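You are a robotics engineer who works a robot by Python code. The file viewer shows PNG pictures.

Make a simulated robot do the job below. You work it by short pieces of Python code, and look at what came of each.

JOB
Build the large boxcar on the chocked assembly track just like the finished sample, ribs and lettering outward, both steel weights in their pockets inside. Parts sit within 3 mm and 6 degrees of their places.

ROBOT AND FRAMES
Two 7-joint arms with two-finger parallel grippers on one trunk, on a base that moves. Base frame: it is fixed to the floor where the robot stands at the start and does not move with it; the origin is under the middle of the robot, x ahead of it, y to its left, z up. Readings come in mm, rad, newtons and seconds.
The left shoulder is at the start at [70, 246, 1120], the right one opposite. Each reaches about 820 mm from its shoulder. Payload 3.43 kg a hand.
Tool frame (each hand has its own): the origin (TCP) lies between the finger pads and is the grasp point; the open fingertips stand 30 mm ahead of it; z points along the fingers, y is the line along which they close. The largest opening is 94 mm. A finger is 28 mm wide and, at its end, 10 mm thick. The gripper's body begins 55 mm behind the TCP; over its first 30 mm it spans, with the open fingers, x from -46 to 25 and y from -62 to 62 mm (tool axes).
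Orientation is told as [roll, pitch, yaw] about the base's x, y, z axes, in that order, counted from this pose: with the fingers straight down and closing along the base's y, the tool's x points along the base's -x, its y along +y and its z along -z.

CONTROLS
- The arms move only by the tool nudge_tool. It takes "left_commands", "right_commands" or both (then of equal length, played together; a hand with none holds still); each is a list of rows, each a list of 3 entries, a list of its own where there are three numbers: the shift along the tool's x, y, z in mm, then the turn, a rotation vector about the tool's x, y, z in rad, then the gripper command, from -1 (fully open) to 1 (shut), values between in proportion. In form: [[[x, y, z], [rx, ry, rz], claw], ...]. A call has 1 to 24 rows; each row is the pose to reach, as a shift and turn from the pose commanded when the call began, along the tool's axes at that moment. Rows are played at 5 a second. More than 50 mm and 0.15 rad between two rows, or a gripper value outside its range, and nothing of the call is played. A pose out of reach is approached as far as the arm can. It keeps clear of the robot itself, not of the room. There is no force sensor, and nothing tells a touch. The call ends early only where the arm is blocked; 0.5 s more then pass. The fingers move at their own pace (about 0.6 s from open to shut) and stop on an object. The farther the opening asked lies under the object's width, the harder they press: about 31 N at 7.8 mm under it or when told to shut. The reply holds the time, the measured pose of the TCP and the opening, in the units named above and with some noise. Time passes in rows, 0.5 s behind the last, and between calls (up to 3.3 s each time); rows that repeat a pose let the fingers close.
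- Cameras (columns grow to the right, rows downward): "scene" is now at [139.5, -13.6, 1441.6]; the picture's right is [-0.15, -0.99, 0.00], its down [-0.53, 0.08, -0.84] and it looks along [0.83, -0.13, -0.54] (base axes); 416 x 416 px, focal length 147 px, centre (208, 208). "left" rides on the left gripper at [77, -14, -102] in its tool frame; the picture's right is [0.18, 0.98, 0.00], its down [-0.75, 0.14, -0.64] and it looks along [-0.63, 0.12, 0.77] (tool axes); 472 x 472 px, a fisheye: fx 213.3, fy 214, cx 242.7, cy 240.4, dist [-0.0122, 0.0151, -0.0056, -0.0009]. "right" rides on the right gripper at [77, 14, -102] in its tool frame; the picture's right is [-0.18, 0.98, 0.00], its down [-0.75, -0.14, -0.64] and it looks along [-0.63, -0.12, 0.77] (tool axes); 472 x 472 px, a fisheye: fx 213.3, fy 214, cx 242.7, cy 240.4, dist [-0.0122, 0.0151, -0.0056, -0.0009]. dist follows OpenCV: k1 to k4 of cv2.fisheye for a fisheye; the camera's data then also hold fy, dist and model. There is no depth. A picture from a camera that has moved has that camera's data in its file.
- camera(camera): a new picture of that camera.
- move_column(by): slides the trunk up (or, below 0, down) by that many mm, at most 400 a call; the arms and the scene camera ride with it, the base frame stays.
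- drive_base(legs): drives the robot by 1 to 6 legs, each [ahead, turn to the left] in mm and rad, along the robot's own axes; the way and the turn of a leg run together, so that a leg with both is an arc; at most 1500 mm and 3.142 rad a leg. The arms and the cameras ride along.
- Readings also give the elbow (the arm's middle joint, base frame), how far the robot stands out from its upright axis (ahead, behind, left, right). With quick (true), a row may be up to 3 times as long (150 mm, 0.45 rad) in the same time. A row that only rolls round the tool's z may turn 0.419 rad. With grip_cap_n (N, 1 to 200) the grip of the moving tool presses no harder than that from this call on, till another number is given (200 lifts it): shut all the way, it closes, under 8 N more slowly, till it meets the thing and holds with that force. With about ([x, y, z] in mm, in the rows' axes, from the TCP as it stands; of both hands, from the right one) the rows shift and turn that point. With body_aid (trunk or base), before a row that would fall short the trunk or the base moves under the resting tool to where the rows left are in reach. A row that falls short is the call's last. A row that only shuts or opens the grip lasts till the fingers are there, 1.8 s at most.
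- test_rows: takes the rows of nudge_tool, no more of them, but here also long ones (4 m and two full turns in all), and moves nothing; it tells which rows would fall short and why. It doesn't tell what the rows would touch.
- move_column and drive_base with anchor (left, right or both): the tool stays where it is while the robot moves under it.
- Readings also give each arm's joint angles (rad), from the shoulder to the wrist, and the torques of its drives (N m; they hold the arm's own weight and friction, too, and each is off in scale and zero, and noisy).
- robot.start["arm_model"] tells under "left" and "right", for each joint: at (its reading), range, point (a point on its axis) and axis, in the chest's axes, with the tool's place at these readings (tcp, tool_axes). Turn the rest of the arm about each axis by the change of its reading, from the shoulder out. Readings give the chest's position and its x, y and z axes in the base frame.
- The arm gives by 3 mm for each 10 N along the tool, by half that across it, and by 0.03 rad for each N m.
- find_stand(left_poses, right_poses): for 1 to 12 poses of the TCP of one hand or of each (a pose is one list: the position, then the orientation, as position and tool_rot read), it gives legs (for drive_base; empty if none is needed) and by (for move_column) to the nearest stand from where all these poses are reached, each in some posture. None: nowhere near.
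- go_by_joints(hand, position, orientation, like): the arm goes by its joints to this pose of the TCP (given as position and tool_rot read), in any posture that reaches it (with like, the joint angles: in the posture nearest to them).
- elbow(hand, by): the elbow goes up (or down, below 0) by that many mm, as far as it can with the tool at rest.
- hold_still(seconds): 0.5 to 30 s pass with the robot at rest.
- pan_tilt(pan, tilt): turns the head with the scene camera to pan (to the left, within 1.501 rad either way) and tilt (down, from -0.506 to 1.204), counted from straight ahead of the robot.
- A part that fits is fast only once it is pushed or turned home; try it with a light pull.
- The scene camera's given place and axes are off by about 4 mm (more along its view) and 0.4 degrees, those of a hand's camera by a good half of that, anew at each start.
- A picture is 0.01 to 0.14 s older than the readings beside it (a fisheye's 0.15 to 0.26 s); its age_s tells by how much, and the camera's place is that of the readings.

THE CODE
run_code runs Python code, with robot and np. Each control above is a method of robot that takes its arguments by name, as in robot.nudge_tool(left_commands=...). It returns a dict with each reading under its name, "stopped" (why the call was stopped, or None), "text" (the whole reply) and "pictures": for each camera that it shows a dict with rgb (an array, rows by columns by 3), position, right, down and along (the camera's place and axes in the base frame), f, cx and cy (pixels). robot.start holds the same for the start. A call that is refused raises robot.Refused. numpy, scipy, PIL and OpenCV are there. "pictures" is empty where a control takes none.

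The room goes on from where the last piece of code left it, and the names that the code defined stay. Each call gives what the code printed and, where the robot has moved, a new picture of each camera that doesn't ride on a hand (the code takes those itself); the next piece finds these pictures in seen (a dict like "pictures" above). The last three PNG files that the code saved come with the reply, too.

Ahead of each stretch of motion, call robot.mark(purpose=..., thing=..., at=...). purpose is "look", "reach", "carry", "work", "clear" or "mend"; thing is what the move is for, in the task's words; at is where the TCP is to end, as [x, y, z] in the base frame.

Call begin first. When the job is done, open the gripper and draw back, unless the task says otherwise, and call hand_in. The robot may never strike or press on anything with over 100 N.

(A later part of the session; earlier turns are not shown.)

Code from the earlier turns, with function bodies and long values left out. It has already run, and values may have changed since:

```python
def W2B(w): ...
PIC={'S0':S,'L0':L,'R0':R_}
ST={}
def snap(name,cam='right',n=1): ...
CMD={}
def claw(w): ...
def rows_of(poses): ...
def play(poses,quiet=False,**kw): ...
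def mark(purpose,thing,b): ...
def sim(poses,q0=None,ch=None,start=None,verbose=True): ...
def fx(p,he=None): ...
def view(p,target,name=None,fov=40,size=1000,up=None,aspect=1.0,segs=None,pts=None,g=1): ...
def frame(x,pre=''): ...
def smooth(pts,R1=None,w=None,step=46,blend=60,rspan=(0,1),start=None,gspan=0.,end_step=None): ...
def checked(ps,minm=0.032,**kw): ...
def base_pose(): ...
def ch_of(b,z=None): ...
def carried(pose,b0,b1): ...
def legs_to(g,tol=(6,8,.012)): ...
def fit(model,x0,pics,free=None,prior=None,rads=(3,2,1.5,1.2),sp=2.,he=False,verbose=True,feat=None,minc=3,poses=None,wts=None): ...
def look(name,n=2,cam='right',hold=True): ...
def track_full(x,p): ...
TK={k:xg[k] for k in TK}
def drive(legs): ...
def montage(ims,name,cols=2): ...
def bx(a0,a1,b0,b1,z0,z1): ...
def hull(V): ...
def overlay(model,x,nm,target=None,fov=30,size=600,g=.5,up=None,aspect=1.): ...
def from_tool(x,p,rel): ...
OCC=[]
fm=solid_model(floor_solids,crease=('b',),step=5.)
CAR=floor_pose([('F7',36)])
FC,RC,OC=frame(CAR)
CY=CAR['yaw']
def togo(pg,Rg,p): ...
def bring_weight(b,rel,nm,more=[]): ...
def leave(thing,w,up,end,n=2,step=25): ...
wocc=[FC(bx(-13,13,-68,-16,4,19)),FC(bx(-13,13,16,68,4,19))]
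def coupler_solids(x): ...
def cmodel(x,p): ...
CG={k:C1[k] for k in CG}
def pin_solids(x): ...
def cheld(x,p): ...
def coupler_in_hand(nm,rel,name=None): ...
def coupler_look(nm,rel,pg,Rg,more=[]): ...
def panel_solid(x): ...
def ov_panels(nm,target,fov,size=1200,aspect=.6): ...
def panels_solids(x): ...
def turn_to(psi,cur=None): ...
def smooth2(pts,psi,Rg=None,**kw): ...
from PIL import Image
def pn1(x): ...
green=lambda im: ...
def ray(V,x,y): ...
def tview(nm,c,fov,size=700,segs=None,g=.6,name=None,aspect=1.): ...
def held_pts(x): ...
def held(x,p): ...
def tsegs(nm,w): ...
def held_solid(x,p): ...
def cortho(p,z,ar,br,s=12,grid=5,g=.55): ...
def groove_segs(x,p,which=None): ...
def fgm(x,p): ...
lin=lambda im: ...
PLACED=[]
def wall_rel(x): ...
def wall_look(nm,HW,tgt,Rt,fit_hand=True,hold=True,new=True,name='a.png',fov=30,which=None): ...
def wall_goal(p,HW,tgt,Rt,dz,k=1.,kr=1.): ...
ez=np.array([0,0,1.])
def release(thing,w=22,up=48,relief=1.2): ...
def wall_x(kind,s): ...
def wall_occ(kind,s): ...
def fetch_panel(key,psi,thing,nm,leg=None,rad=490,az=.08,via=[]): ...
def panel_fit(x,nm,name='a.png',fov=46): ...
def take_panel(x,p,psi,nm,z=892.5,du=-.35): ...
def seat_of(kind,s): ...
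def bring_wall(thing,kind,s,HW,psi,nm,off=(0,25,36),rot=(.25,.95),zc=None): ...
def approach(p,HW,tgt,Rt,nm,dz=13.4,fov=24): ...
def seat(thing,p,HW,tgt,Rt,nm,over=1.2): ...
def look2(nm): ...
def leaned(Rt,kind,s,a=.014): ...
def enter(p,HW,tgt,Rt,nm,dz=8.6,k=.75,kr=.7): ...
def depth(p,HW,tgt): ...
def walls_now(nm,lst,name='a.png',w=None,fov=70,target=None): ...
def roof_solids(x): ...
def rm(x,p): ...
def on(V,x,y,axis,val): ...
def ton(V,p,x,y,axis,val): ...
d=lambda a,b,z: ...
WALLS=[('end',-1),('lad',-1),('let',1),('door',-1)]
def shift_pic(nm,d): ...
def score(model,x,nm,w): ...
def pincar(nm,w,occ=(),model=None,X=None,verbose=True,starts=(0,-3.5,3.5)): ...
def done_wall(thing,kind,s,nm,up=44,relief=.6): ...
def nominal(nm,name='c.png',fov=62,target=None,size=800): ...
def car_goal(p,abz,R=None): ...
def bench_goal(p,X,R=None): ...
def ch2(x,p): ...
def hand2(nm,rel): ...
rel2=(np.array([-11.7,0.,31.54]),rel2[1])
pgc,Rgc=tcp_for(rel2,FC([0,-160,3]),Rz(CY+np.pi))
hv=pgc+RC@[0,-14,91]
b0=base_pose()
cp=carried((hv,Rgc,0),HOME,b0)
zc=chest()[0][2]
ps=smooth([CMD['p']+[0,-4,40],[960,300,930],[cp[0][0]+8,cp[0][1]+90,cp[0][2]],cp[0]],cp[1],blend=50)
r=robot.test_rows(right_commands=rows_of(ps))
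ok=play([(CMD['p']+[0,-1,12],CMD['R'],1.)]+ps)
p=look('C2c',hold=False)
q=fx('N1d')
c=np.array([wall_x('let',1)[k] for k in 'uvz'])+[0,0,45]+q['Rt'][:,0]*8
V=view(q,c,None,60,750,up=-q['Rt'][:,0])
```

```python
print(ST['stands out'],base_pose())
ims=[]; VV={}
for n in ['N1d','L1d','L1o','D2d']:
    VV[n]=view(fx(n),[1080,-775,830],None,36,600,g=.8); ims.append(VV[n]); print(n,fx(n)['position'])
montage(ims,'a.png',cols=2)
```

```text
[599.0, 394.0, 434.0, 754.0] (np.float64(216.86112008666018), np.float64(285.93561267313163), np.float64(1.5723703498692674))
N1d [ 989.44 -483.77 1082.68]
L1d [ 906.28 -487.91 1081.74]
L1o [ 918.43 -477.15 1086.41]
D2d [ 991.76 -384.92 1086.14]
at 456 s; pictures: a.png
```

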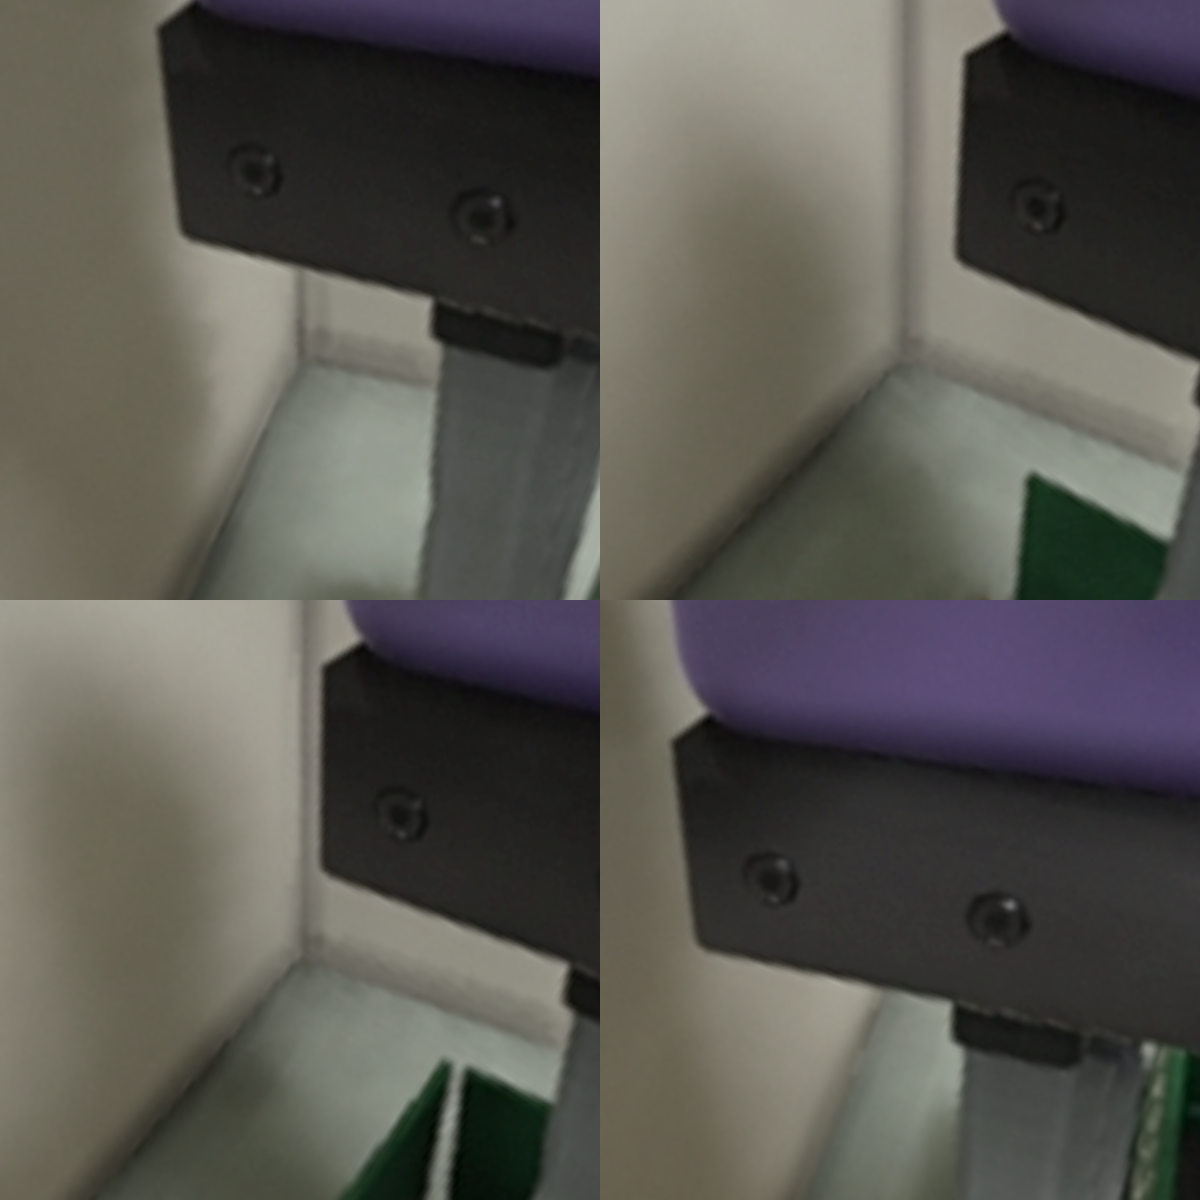

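```python
drive(legs_to(np.array((216,-335,1.566))))
p=look('C2p'); Fh=frame(from_tool(CG,p,rel2))[0]
p=pincar('C2p',p['w'],wocc+PLACED+[Fh(bx(-8,8,-8,30,-1,10))],model=fgm); print(RC.T@(p['pt']-OC),ST['stands out'])
p['name']='C2p'; sg=[s[:2] for s in fgm(CAR,dict(p,x0=dict(CAR)))]
montage([view(p,FC([0,-150,25]),None,46,800,up=-p['Rt'][:,0],g=.5,segs=sg),view(p,FC([0,-150,25]),None,46,800,up=-p['Rt'][:,0],g=.5)],'a.png')
```

```text
base [216.611, -327.864, 1.568] planned [215.899, -335.0, 1.566] legs [[-620.937, -0.006]] tcp [ 919.8  -618.91  975.1 ]
C2p tcp [ 920.09 -618.9   976.06] rpy [   5.15   -5.01 1490.83] off cmd [0.25 0.14 0.03] [3.62 4.54 9.71] blend [0.   0.65 0.24] w 13.6
pin [(196, np.float64(-1.6)), (196, np.float64(-1.6)), (104, np.float64(3.2))] -> du 0.14 dv -1.55 dz -0.30 dyaw 0.0037
[  -2.71 -145.45  124.69] [598.0, 395.0, 434.0, 754.0]
at 460 s; pictures: scene, a.png
```

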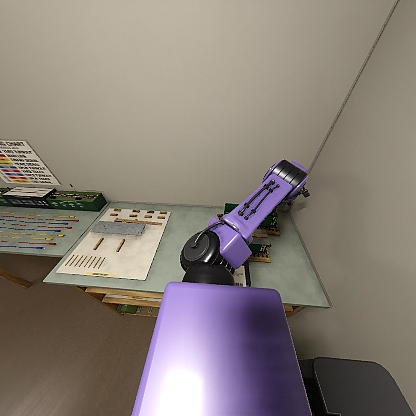

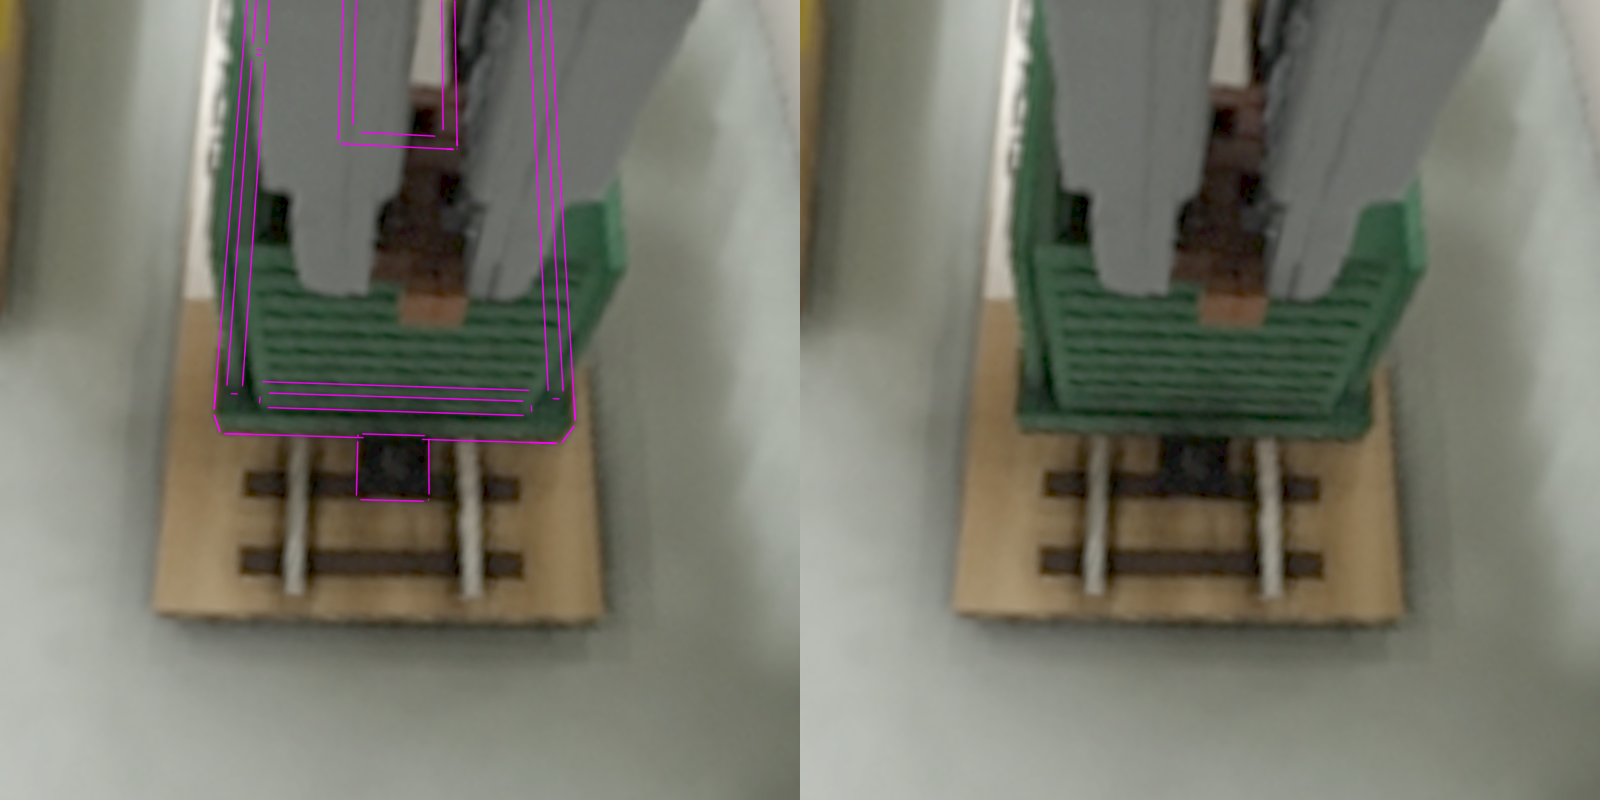

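```python
pg=CMD['p']+(pgc+[0,0,17.5]-p['pt']); Rg=Rgc@p['Rt'].T@CMD['R']
ps=smooth([pg+RC@[0,-5,68],pg+RC@[0,-3,22],pg],Rg,step=22,end_step=6,blend=8,rspan=(0,.5))
r=robot.test_rows(right_commands=rows_of(ps)); print(r['text']); assert 'every row' in r['text']
assert play(ps)
def c2look(nm):
    p=look(nm); Fh=frame(from_tool(CG,p,rel2))[0]
    p=pincar(nm,p['w'],wocc+PLACED+[Fh(bx(-8,8,-8,30,-1,10))],model=fgm); y=from_tool(CG,p,rel2)
    print('hole - pin seat',RC.T@(np.array([y['u'],y['v'],y['z']])-FC([0,-160,3])),'yaw',(y['yaw']-CY)%(2*np.pi)-np.pi,ST['right_joint torques']); hand2(nm,rel2)
    p['name']=nm; sg=[s[:2] for s in fm(CAR,dict(p,x0=dict(CAR)))]+[s[:2]+((0,255,255),) for s in ch2(y,p)]
    montage([view(p,FC([0,-165,12]),None,40,800,up=-p['Rt'][:,0],g=.45,segs=sg),view(p,FC([0,-165,12]),None,40,800,up=-p['Rt'][:,0],g=.45)],'a.png'); return p
p=c2look('C2q')
```

```text
every row is in reach
t 461.6 tcp [ 919.36 -643.24  901.8 ] err [-0.79  2.18 -1.58] rot err(mrad) [ 4.07 -1.52  7.48] open 13.6 q [ 1.41  2.37  0.38  0.62  0.06 -1.27 -1.75] chest [ 217.85 -324.5  1219.4 ]
C2q tcp [ 919.8  -643.61  903.11] rpy [  -3.63    3.01 1482.14] off cmd [-0.35  1.81 -0.27] [0.3  1.21 8.61] blend [-0.4   0.69 -0.81] w 13.6
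pin [(49, np.float64(-0.0)), (49, np.float64(-0.0)), (49, np.float64(-0.0))] -> du 0.04 dv -0.02 dz -0.02 dyaw -0.0001
hole - pin seat [ 0.14 -0.01 16.89] yaw 0.0027082171939962763 [-11.5, 3.14, 1.02, -4.36, 0.07, -0.02, 0.02]
u=920.16(0.15) v=-632.04(0.19)
  n [31] med|r| [0.11]
in tool [-11.63   0.75  31.54]
at 462 s; pictures: scene, a.png
```

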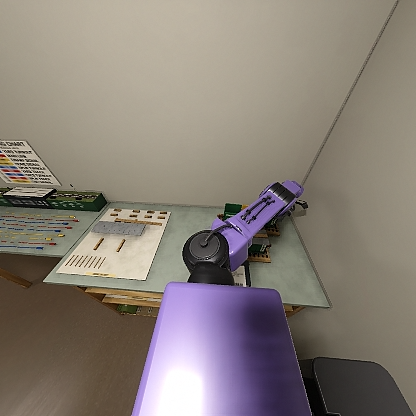

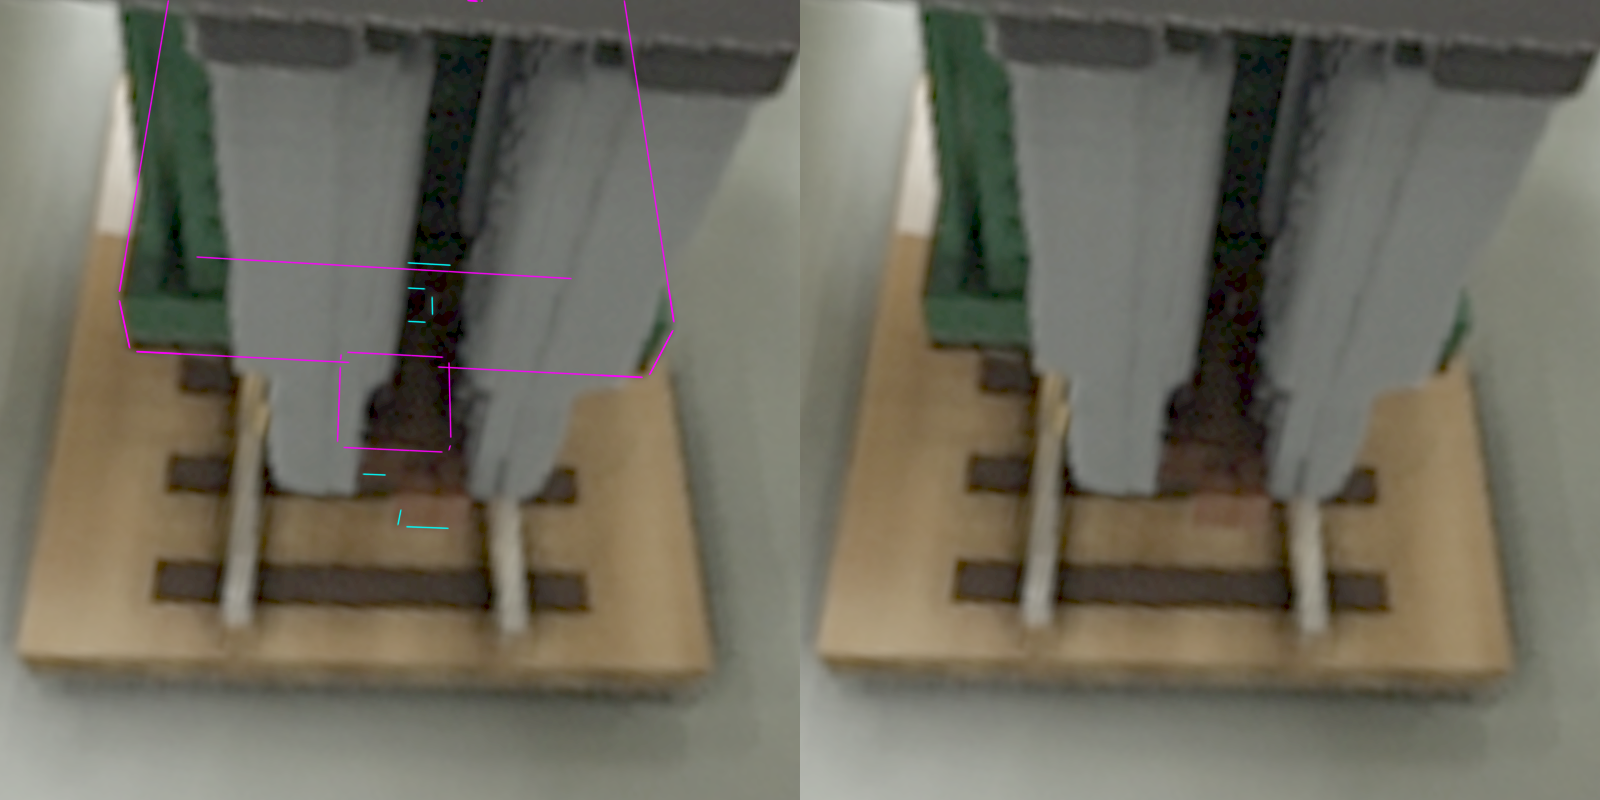

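```python
car_occ=[FC(bx(-44,44,-152,152,-30,80)),FC(bx(-9,9,-168,-150,-1,17))]
OCC[:]=car_occ; TK2=fit(track_full,dict(TK),[('C2p',13.6)],free=['u','v','yaw'],prior={'yaw':.004},rads=(2.5,1.5,1.2)); OCC.clear()
print([round(TK2[k]-TK[k],3) for k in('u','v','yaw')])
def c2track(nm):
    p=fx(nm); Fh=frame(from_tool(CG,p,rel2))[0]; OCC[:]=car_occ+[Fh(bx(-8,8,-8,31,-1,10))]
    y=fit(track_full,dict(TK2),[(nm,13.6)],free=['u','v','z'],prior={'z':.7},rads=(2.5,1.5,1.2)); OCC.clear()
    d=np.array([TK2[k]-y[k] for k in 'uvz']); shift_pic(nm,d); p=fx(nm); y=from_tool(CG,p,rel2); e=RC.T@(np.array([y['u'],y['v'],y['z']])-FC([0,-160,3]))
    print('shift',d,'hole - pin seat',e); return p,e
p,e=c2track('C2q')
montage([overlay(track_full,TK2,n,target=FC([0,-170,-30]),fov=36,size=750,up=[0,1,0]) for n in('C2p','C2q')],'a.png'); print(W2B(np.array(ST['right_elbow'])))
```

```text
u=934.17(0.55) v=-471.72(0.23) yaw=-0.0844(0.0034)
  n [126] med|r| [0.17]
[np.float64(-1.085), np.float64(0.736), np.float64(-0.0)]
u=934.22(0.10) v=-470.80(0.24) z=811.48(0.34)
  n [109] med|r| [0.12]
shift [-0.04 -0.92  0.8 ] hole - pin seat [ 0.18 -0.93 17.69]
[ 672.93 -458.08 1225.7 ]
at 462 s; pictures: a.png
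```

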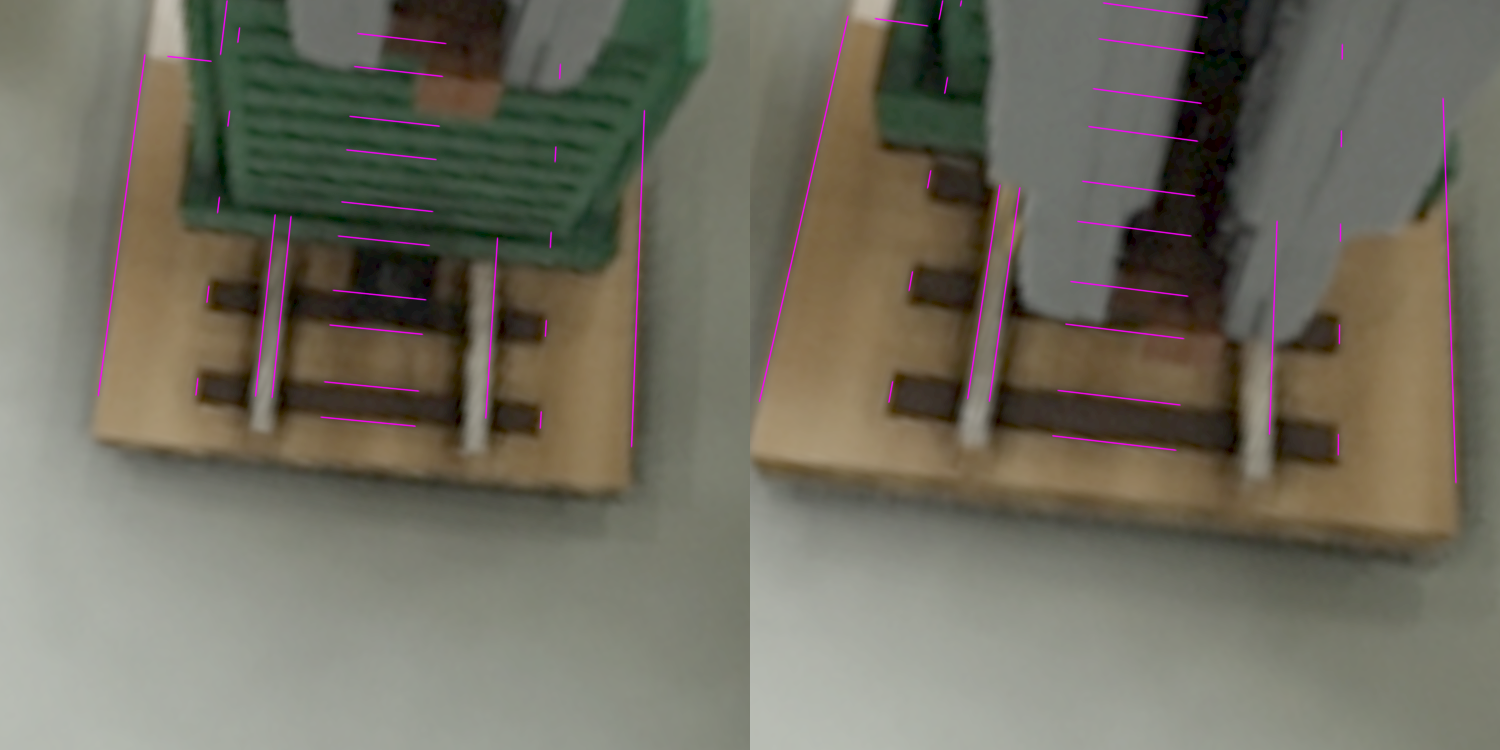

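```python
pg=CMD['p']+RC@[0,.65,-8.3]; Rg=CMD['R']
assert play([(pg+5.5*ez,Rg,1.),(pg+2.5*ez,Rg,1.),(pg,Rg,1.)])
p=look('C2r'); print(ST['right_joint torques']); p,e=c2track('C2r'); hand2('C2r',rel2)
montage([tview(n,[0,0,25],26,700,g=.4) for n in('C2q','C2r')],'a.png')
```

```text
t 463.6 tcp [ 921.19 -643.84  895.3 ] err [0.98 0.94 0.22] rot err(mrad) [ 2.08 -1.34  7.48] open 13.6 q [ 1.45  2.36  0.36  0.6   0.05 -1.27 -1.75] chest [ 217.62 -324.34 1219.4 ]
C2r tcp [ 920.69 -643.99  896.27] rpy [  -4.64    1.64 1483.65] off cmd [0.49 0.79 1.19] [ 1.56  0.08 10.13] blend [ 0.49  0.15 -0.37] w 13.6
[-11.18, 2.13, 1.29, -4.53, 0.16, 0.04, 0.03]
u=935.30(0.10) v=-471.58(0.24) z=812.62(0.32)
  n [106] med|r| [0.16]
shift [-1.13 -0.14 -0.33] hole - pin seat [-0.01 -0.52  9.71]
u=919.98(0.17) v=-632.41(0.18)
  n [25] med|r| [0.08]
in tool [-11.76   0.75  31.54]
at 464 s; pictures: scene, a.png
```

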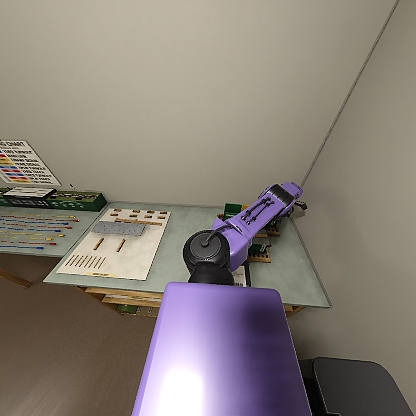

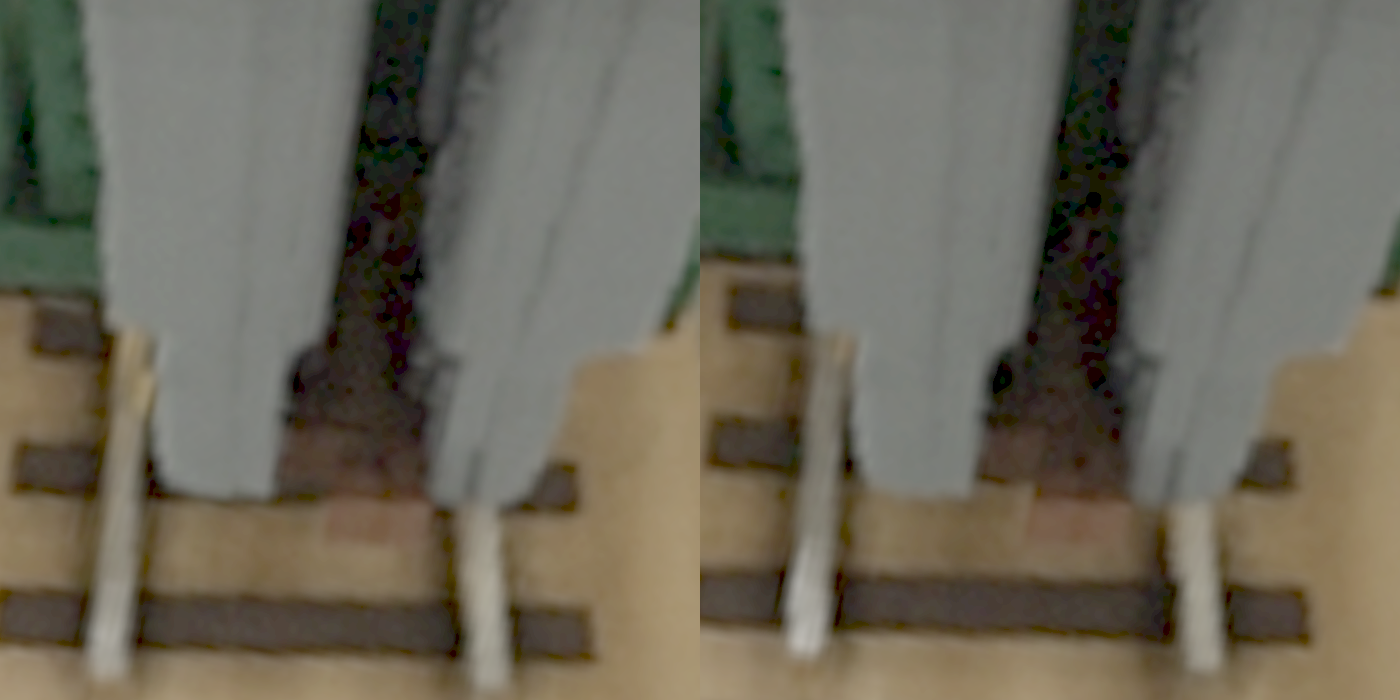

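```python
z1=e[2]; pg=CMD['p']+RC@[0,.3,-4.3]
assert play([(pg+2.2*ez,Rg,1.),(pg,Rg,1.)])
p=look('C2s'); print(ST['right_joint torques']); p,e=c2track('C2s'); r_=hand2('C2s',rel2)
if z1-e[2]>3.2 and abs(r_[0][0]-rel2[0][0])<.6:
    pg=CMD['p']+RC@[-.5*e[0],-.5*e[1],-e[2]-.6]; mark('work','coupler',pg)
    assert play([(pg+2.6*ez,Rg,1.),(pg,Rg,1.)])
    p=look('C2t'); print(ST['right_joint torques']); p,e=c2track('C2t'); hand2('C2t',rel2)
    montage([tview(n,[0,0,25],30,700,g=.4) for n in('C2s','C2t')],'a.png')
```

```text
t 464.9 tcp [ 920.54 -643.64  890.4 ] err [ 0.31  0.83 -0.38] rot err(mrad) [ 2.08 -1.34  7.48] open 13.6 q [ 1.46  2.36  0.35  0.59  0.04 -1.27 -1.75] chest [ 217.74 -324.42 1219.4 ]
C2s tcp [ 920.56 -643.91  891.09] rpy [  -2.09    1.83 1482.09] off cmd [0.32 0.56 0.32] [1.61 2.63 8.56] blend [-0.01  0.27 -0.19] w 13.6
[-10.89, 1.95, 1.02, -4.54, 0.14, -0.01, 0.03]
u=934.86(0.10) v=-471.55(0.27) z=811.76(0.32)
  n [98] med|r| [0.16]
shift [-0.68 -0.17  0.52] hole - pin seat [ 0.23 -0.45  5.39]
u=920.90(0.20) v=-633.17(0.28)
  n [18] med|r| [0.11]
in tool [-11.02   0.01  31.54]
at 465 s; pictures: scene
```

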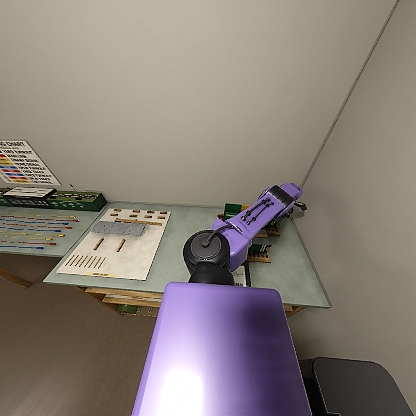

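```python
snap('tmp','right',8); 
for k in ('position','right','down','along'): PIC['tmp'][k]=PIC['C2s'][k]
montage([tview(n,[5,0,28],20,620,g=.4,segs=[s[:2]+((0,255,255),) for s in ch2(from_tool(CG,fx(n),rel2),fx(n))]) for n in('C2q','C2r','tmp')],'a.png',cols=3)
```

```text
at 465 s; pictures: a.png
```

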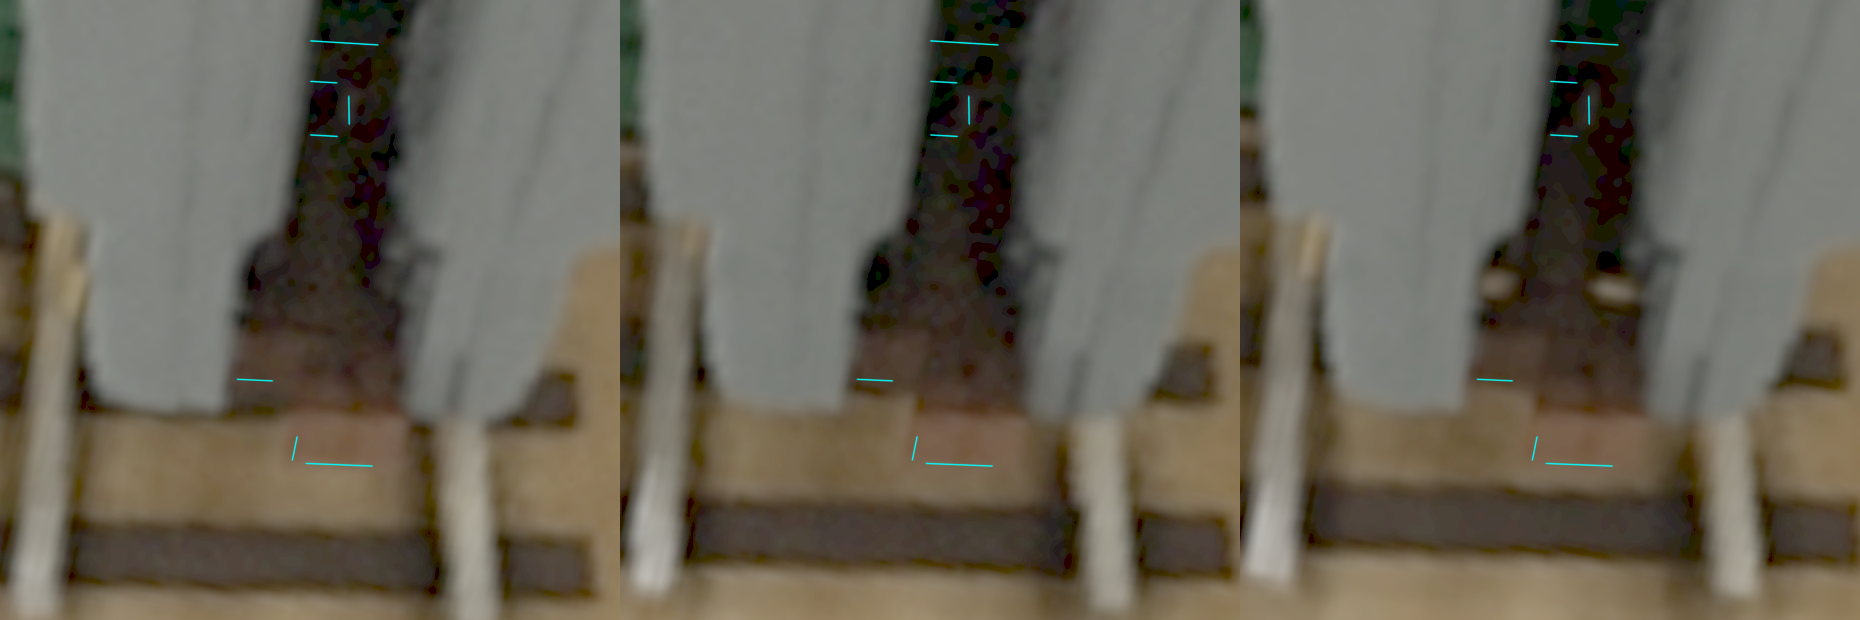

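```python
pg=CMD['p']+RC@[-.15,.3,-e[2]-.9]; mark('work','coupler',pg)
assert play([(pg+2.8*ez,Rg,1.),(pg,Rg,1.)])
p=look('C2t',n=4); print(ST['right_joint torques']); p,e=c2track('C2t')
montage([tview(n,[0,0,25],44,750,g=.45,segs=[s[:2]+((0,255,255),) for s in ch2(from_tool(CG,fx(n),rel2),fx(n))]+[s[:2] for s in fm(CAR,dict(fx(n),name=n,x0=dict(CAR)))]) for n in('C2s','C2t')],'a.png')
```

```text
t 466.1 tcp [ 920.29 -642.77  885.4 ] err [0.18 1.39 0.91] rot err(mrad) [ 1.08 -1.24  8.48] open 13.6 q [ 1.5   2.36  0.33  0.56  0.04 -1.27 -1.75] chest [ 215.97 -323.61 1219.7 ]
C2t tcp [ 920.11 -643.53  886.55] rpy [  -5.05    0.81 1481.63] off cmd [-0.    0.63  2.07] [ 2.35 -0.4   8.11] blend [ 0.18  0.76 -0.55] w 13.6
[-9.86, 1.26, 0.9, -3.72, 0.06, -0.06, 0.0]
u=934.64(0.10) v=-470.84(0.27) z=812.18(0.31)
  n [93] med|r| [0.12]
shift [-0.46 -0.88  0.11] hole - pin seat [ 0.13 -0.76  0.45]
at 467 s; pictures: scene, a.png
```

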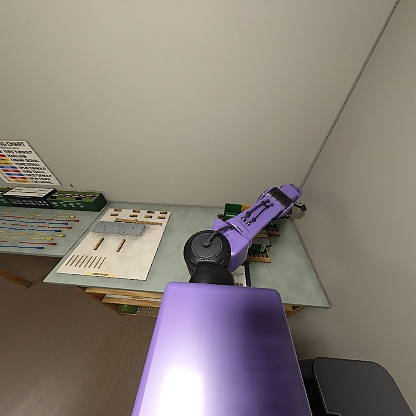

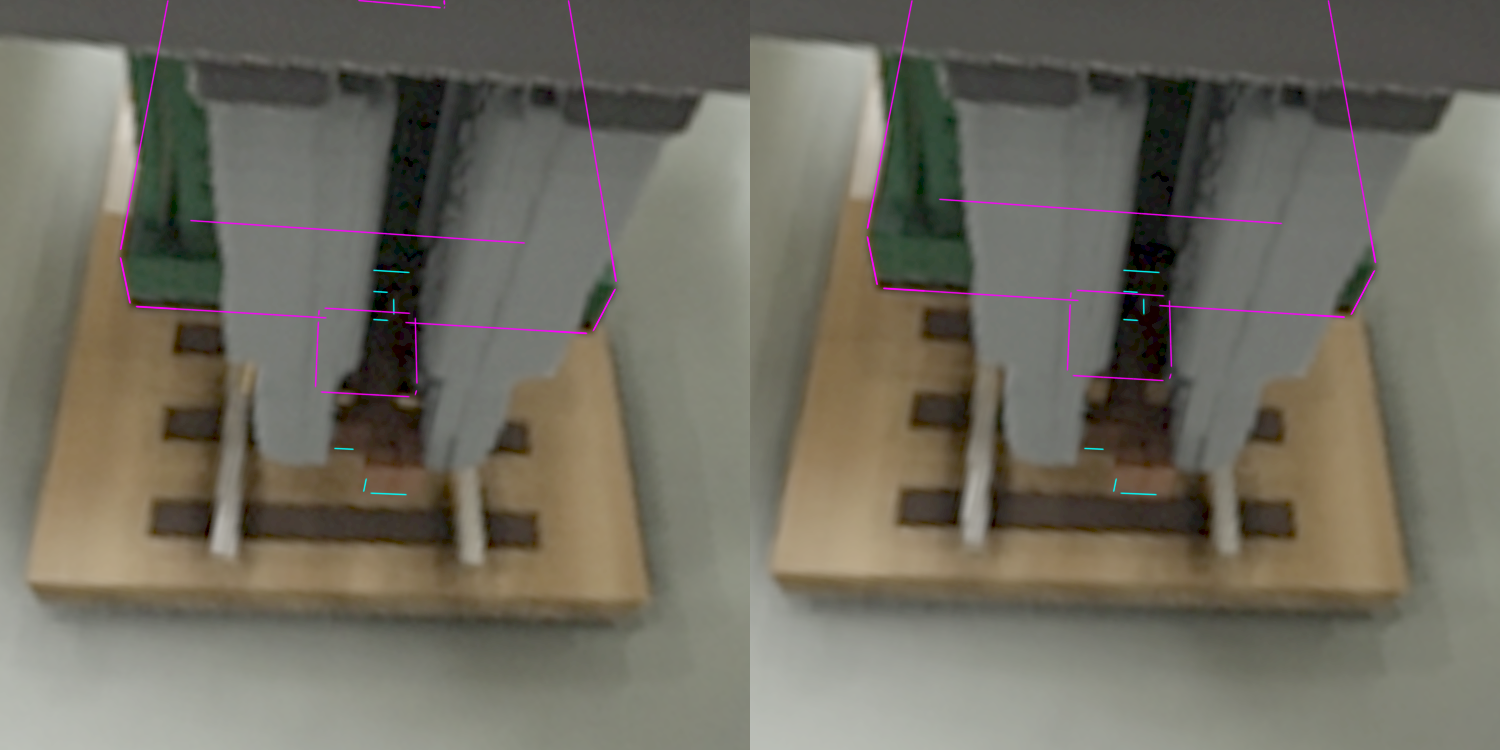

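```python
import inspect
print(WALLS)
print([wall_x(*w) for w in WALLS])
```

```text
[('end', -1), ('lad', -1), ('let', 1), ('door', -1), ('door', 1), ('let', -1), ('lad', 1), ('end', 1)]
[{'u': np.float64(921.939327965436), 'v': np.float64(-619.3746305734602), 'z': np.float64(855.5642621072828), 'yaw': np.float64(1.4795331646825753), 'rx': 0.0, 'ry': 0.0, 'ha': 1.5, 'hb': 31.599999999999998, 'h': 74.4}, {'u': np.float64(888.4326761900059), 'v': np.float64(-565.7979865314892), 'z': np.float64(855.5642621072828), 'yaw': np.float64(-0.09126316211232122), 'rx': 0.0, 'ry': 0.0, 'ha': 1.5, 'hb': 48.4, 'h': 74.4}, {'u': np.float64(965.9084530309756), 'v': np.float64(-558.6290254569504), 'z': np.float64(855.5642621072828), 'yaw': np.float64(3.0503294914774717), 'rx': 0.0, 'ry': 0.0, 'ha': 1.5, 'hb': 61.3, 'h': 74.4}, {'u': np.float64(896.0425761876029), 'v': np.float64(-482.64547952161865), 'z': np.float64(855.5642621072828), 'yaw': np.float64(-0.09126316211232122), 'rx': 0.0, 'ry': 0.0, 'ha': 1.5, 'hb': 32.199999999999996, 'h': 74.4}, {'u': np.float64(974.6849005731144), 'v': np.float64(-462.72978683359077), 'z': np.float64(855.5642621072828), 'yaw': np.float64(3.0503294914774717), 'rx': 0.0, 'ry': 0.0, 'ha': 1.5, 'hb': 32.199999999999996, 'h': 74.4}, {'u': np.float64(904.8190237297417), 'v': np.float64(-386.746240898259), 'z': np.float64(855.5642621072828), 'yaw': np.float64(-0.09126316211232122), 'rx': 0.0, 'ry': 0.0, 'ha': 1.5, 'hb': 61.3, 'h': 74.4}, {'u': np.float64(982.2948005707115), 'v': np.float64(-379.57727982372023), 'z': np.float64(855.5642621072828), 'yaw': np.float64(3.0503294914774717), 'rx': 0.0, 'ry': 0.0, 'ha': 1.5, 'hb': 48.4, 'h': 74.4}, {'u': np.float64(948.7881487952814), 'v': np.float64(-326.0006357817492), 'z': np.float64(855.5642621072828), 'yaw': np.float64(-1.6620594889072178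), 'rx': 0.0, 'ry': 0.0, 'ha': 1.5, 'hb': 31.599999999999998, 'h': 74.4}]
at 467 s; pictures: none, as the robot has not moved
```

```python
Image.fromarray(PIC['C2t']['rgb']).resize((944,944),Image.LANCZOS).save('a.png')
print([k for k in PIC.keys()][-60:])
```

```text
['D1g', 'D1c', 'D1p', 'D1q', 'D1r', 'D1s', 'D1t', 'D1u', 'D1v', 'L1n', 'L1o', 'D2a', 'D2g', 'D2c', 'D2p', 'D2q', 'D2r', 'D2s', 'D2d', 'N2a', 'N2g', 'N2c', 'N2p', 'N2q', 'N2r', 'N2s', 'N2t', 'N2d', 'L2a', 'L2g', 'L2c', 'L2p', 'L2q', 'L2r', 'L2s', 'L2t', 'L2d', 'N2n', 'N2o', 'E2a', 'E2g', 'E2c', 'E2p', 'E2q', 'E2r', 'E2s', 'E2t', 'E2d', 'E2n', 'E2o', 'C2a', 'C2g', 'C2b', 'C2h', 'C2c', 'C2p', 'C2q', 'C2r', 'C2s', 'C2t']
at 467 s; pictures: a.png
```

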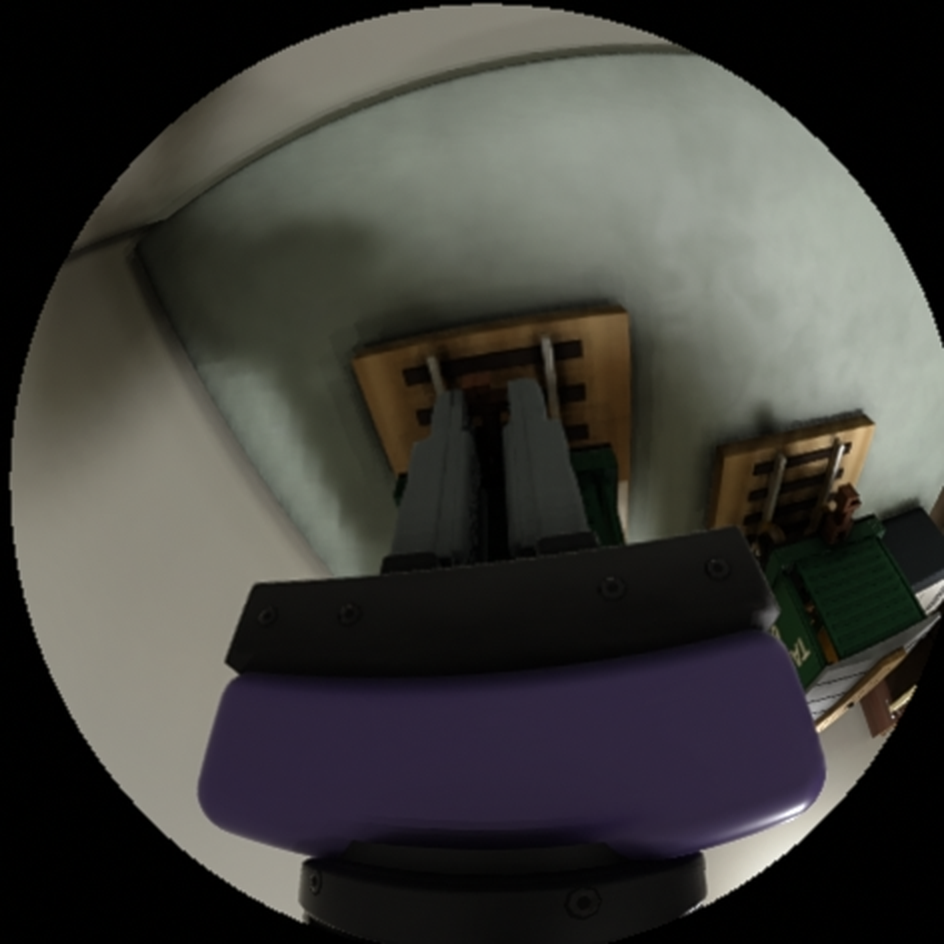

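```python
p=fx('C2t')
print(RC.T@(p['pt']-OC), CMD['p']-p['pt'])
p0=CMD['p']+[0,0,1.2]; st=(p0,CMD['R'],claw(26))
hov=FC([0,-124,121])
top=p0*[1,1,0]+[0,0,hov[2]+1]
ps=[(p0,CMD['R'],1.)]+[st]*2+smooth([top,hov],step=30,blend=12,start=st,end_step=15)
for q in ps: print(RC.T@(q[0]-OC),q[2])
o=sim(ps); print(o)
print(robot.test_rows(right_commands=rows_of(ps))['text'])
```

```text
[  -0.   -172.44   35.  ] [ 0.47  0.25 -2.17]
[   0.44 -172.15   34.03] 1.0
[   0.44 -172.15   34.03] 0.44739638682252925
[   0.44 -172.15   34.03] 0.44739638682252925
[   0.44 -172.15   62.44] 0.44739638682252925
[   0.44 -172.15   90.85] 0.44739638682252925
[   0.41 -169.42  118.62] 0.44739638682252925
[   0.17 -142.61  121.39] 0.44739638682252925
[  -0. -124.  121.] 0.44739638682252925
sim end q [ 0.96  2.39  0.61  1.    0.14 -1.18 -1.7 ] elbow [ 671.6  -433.09 1314.74] min elbow z 1204 max err 0.0 min margin 0.16
[[   1.51    2.36    0.33    0.55    0.04   -1.28   -1.74  673.08 -454.63 1204.32    0.      0.21]
 [   1.51    2.36    0.33    0.55    0.04   -1.28   -1.74  673.08 -454.63 1204.32    0.      0.21]
 [   1.51    2.36    0.33    0.55    0.04   -1.28   -1.74  673.08 -454.63 1204.32    0.      0.21]
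 [   1.37    2.37    0.39    0.64    0.07   -1.28   -1.74  671.97 -455.98 1232.58    0.      0.2 ]
 [   1.26    2.38    0.45    0.71    0.11   -1.3    -1.73  670.03 -455.14 1255.93    0.      0.18]
 [   1.16    2.4     0.51    0.76    0.14   -1.32   -1.72  667.73 -452.25 1278.19    0.      0.16]
 [   1.03    2.4     0.57    0.92    0.14   -1.23   -1.71  669.72 -441.18 1302.51    0.      0.17]
 [   0.96    2.39    0.61    1.      0.14   -1.18   -1.7   671.6  -433.09 1314.74    0.      0.17]]
every row is in reach
at 467 s; pictures: scene
```

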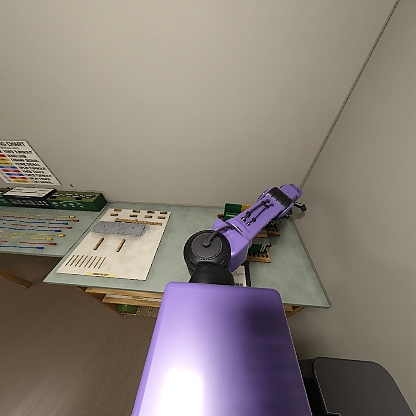

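```python
mark('clear','coupler',hov)
checked(ps)
p=look('T1')
Image.fromarray(PIC['T1']['rgb']).resize((944,944),Image.LANCZOS).save('a.png')
```

```text
t 469.0 tcp [ 923.26 -593.84  972.9 ] err [-0.8   2.33  0.24] rot err(mrad) [ 1.08 -1.24  8.48] open 26.2 q [ 0.94  2.4   0.62  1.02  0.14 -1.17 -1.72] chest [ 218.14 -324.96 1220.2 ]
T1 tcp [ 923.23 -594.49  973.14] rpy [  -4.99    2.39 1481.96] off cmd [-0.84  1.68  0.48] [ 0.79 -0.2   8.43] blend [-0.06  0.63  0.46] w 26.2
at 470 s; pictures: scene, a.png
```

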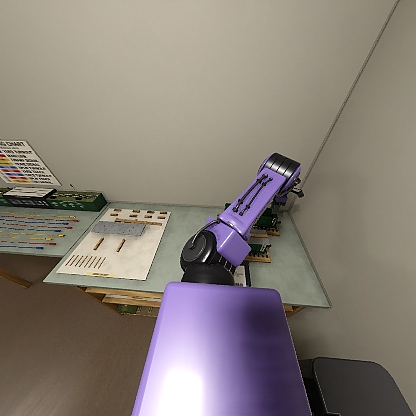

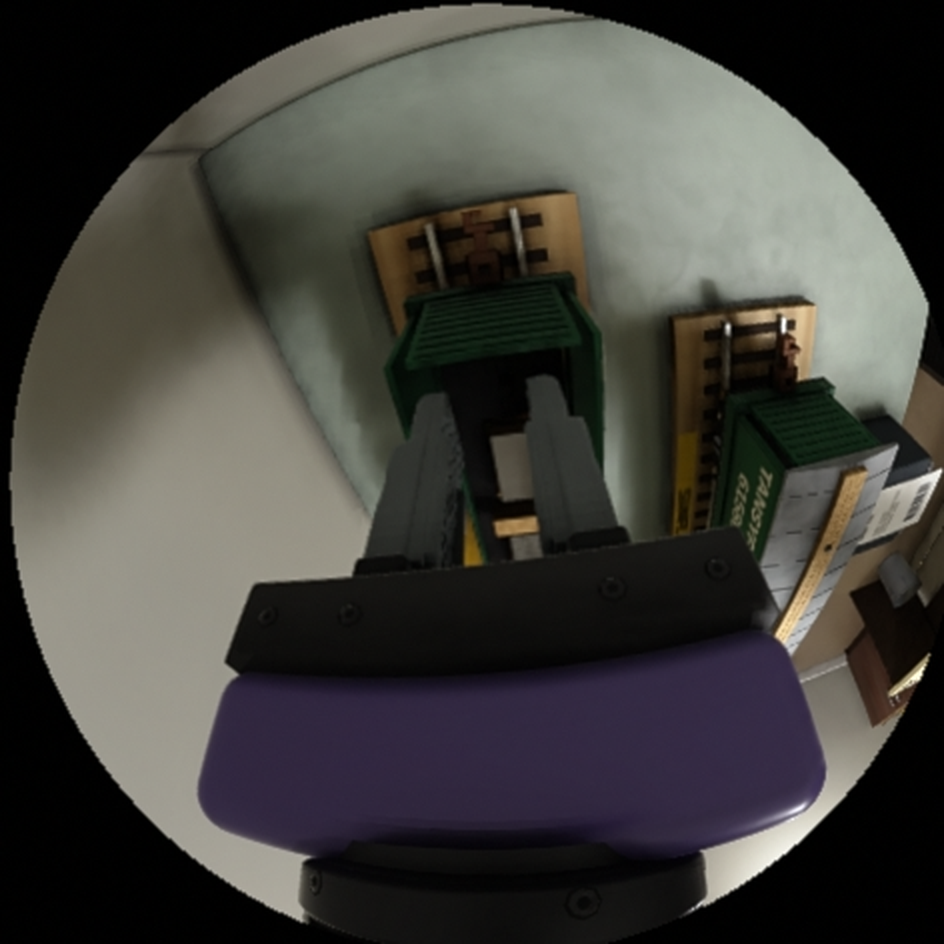

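```python
OCC[:]=car_occ+PLACED
y=fit(track_full,dict(TK2),[('T1',26.2)],free=['u','v','z'],prior={'z':.7},rads=(2.5,1.5,1.2)); OCC.clear()
d=np.array([TK2[k]-y[k] for k in 'uvz']); print(d); shift_pic('T1',d); p=fx('T1'); print(RC.T@(p['pt']-OC))
nominal('T1',target=FC([0,-140,74]),fov=56)
p['name']='T1'
sg=[s[:2] for s in fm(CAR,dict(p,x0=dict(CAR)))]
montage([view(p,FC([0,-168,8]),None,36,800,up=-p['Rt'][:,0],g=.45,segs=sg),view(p,FC([0,-168,8]),None,36,800,up=-p['Rt'][:,0],g=.45)],'a.png')
print(CG)
```

```text
u=934.50(0.12) v=-471.30(0.26) z=812.05(0.47)
  n [108] med|r| [0.12]
[-0.33 -0.42  0.24]
[  -1.28 -122.85  121.72]
{'hw': np.float64(7.08047949881419), 'h0': np.float64(7.245516648173873), 'h1': np.float64(8.694260400619083), 'hh': np.float64(9.154672347881624), 'sw': np.float64(3.750910490976185), 's0': np.float64(0.7698392987678703), 's1': np.float64(8.114743287200392), 'k0': np.float64(18.509315203534463), 'k1': np.float64(21.681425847094754), 'kw': np.float64(6.947393001064798), 'k2': np.float64(26.054196697234413), 'k3': np.float64(29.158337461716616), 'kh': np.float64(9.345724881661639), 'aw': np.float64(3.5), 'tw': np.float64(1.1594063867880582), 'ho': np.float64(2.828990445223067)}
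at 470 s; pictures: c.png, a.png
```

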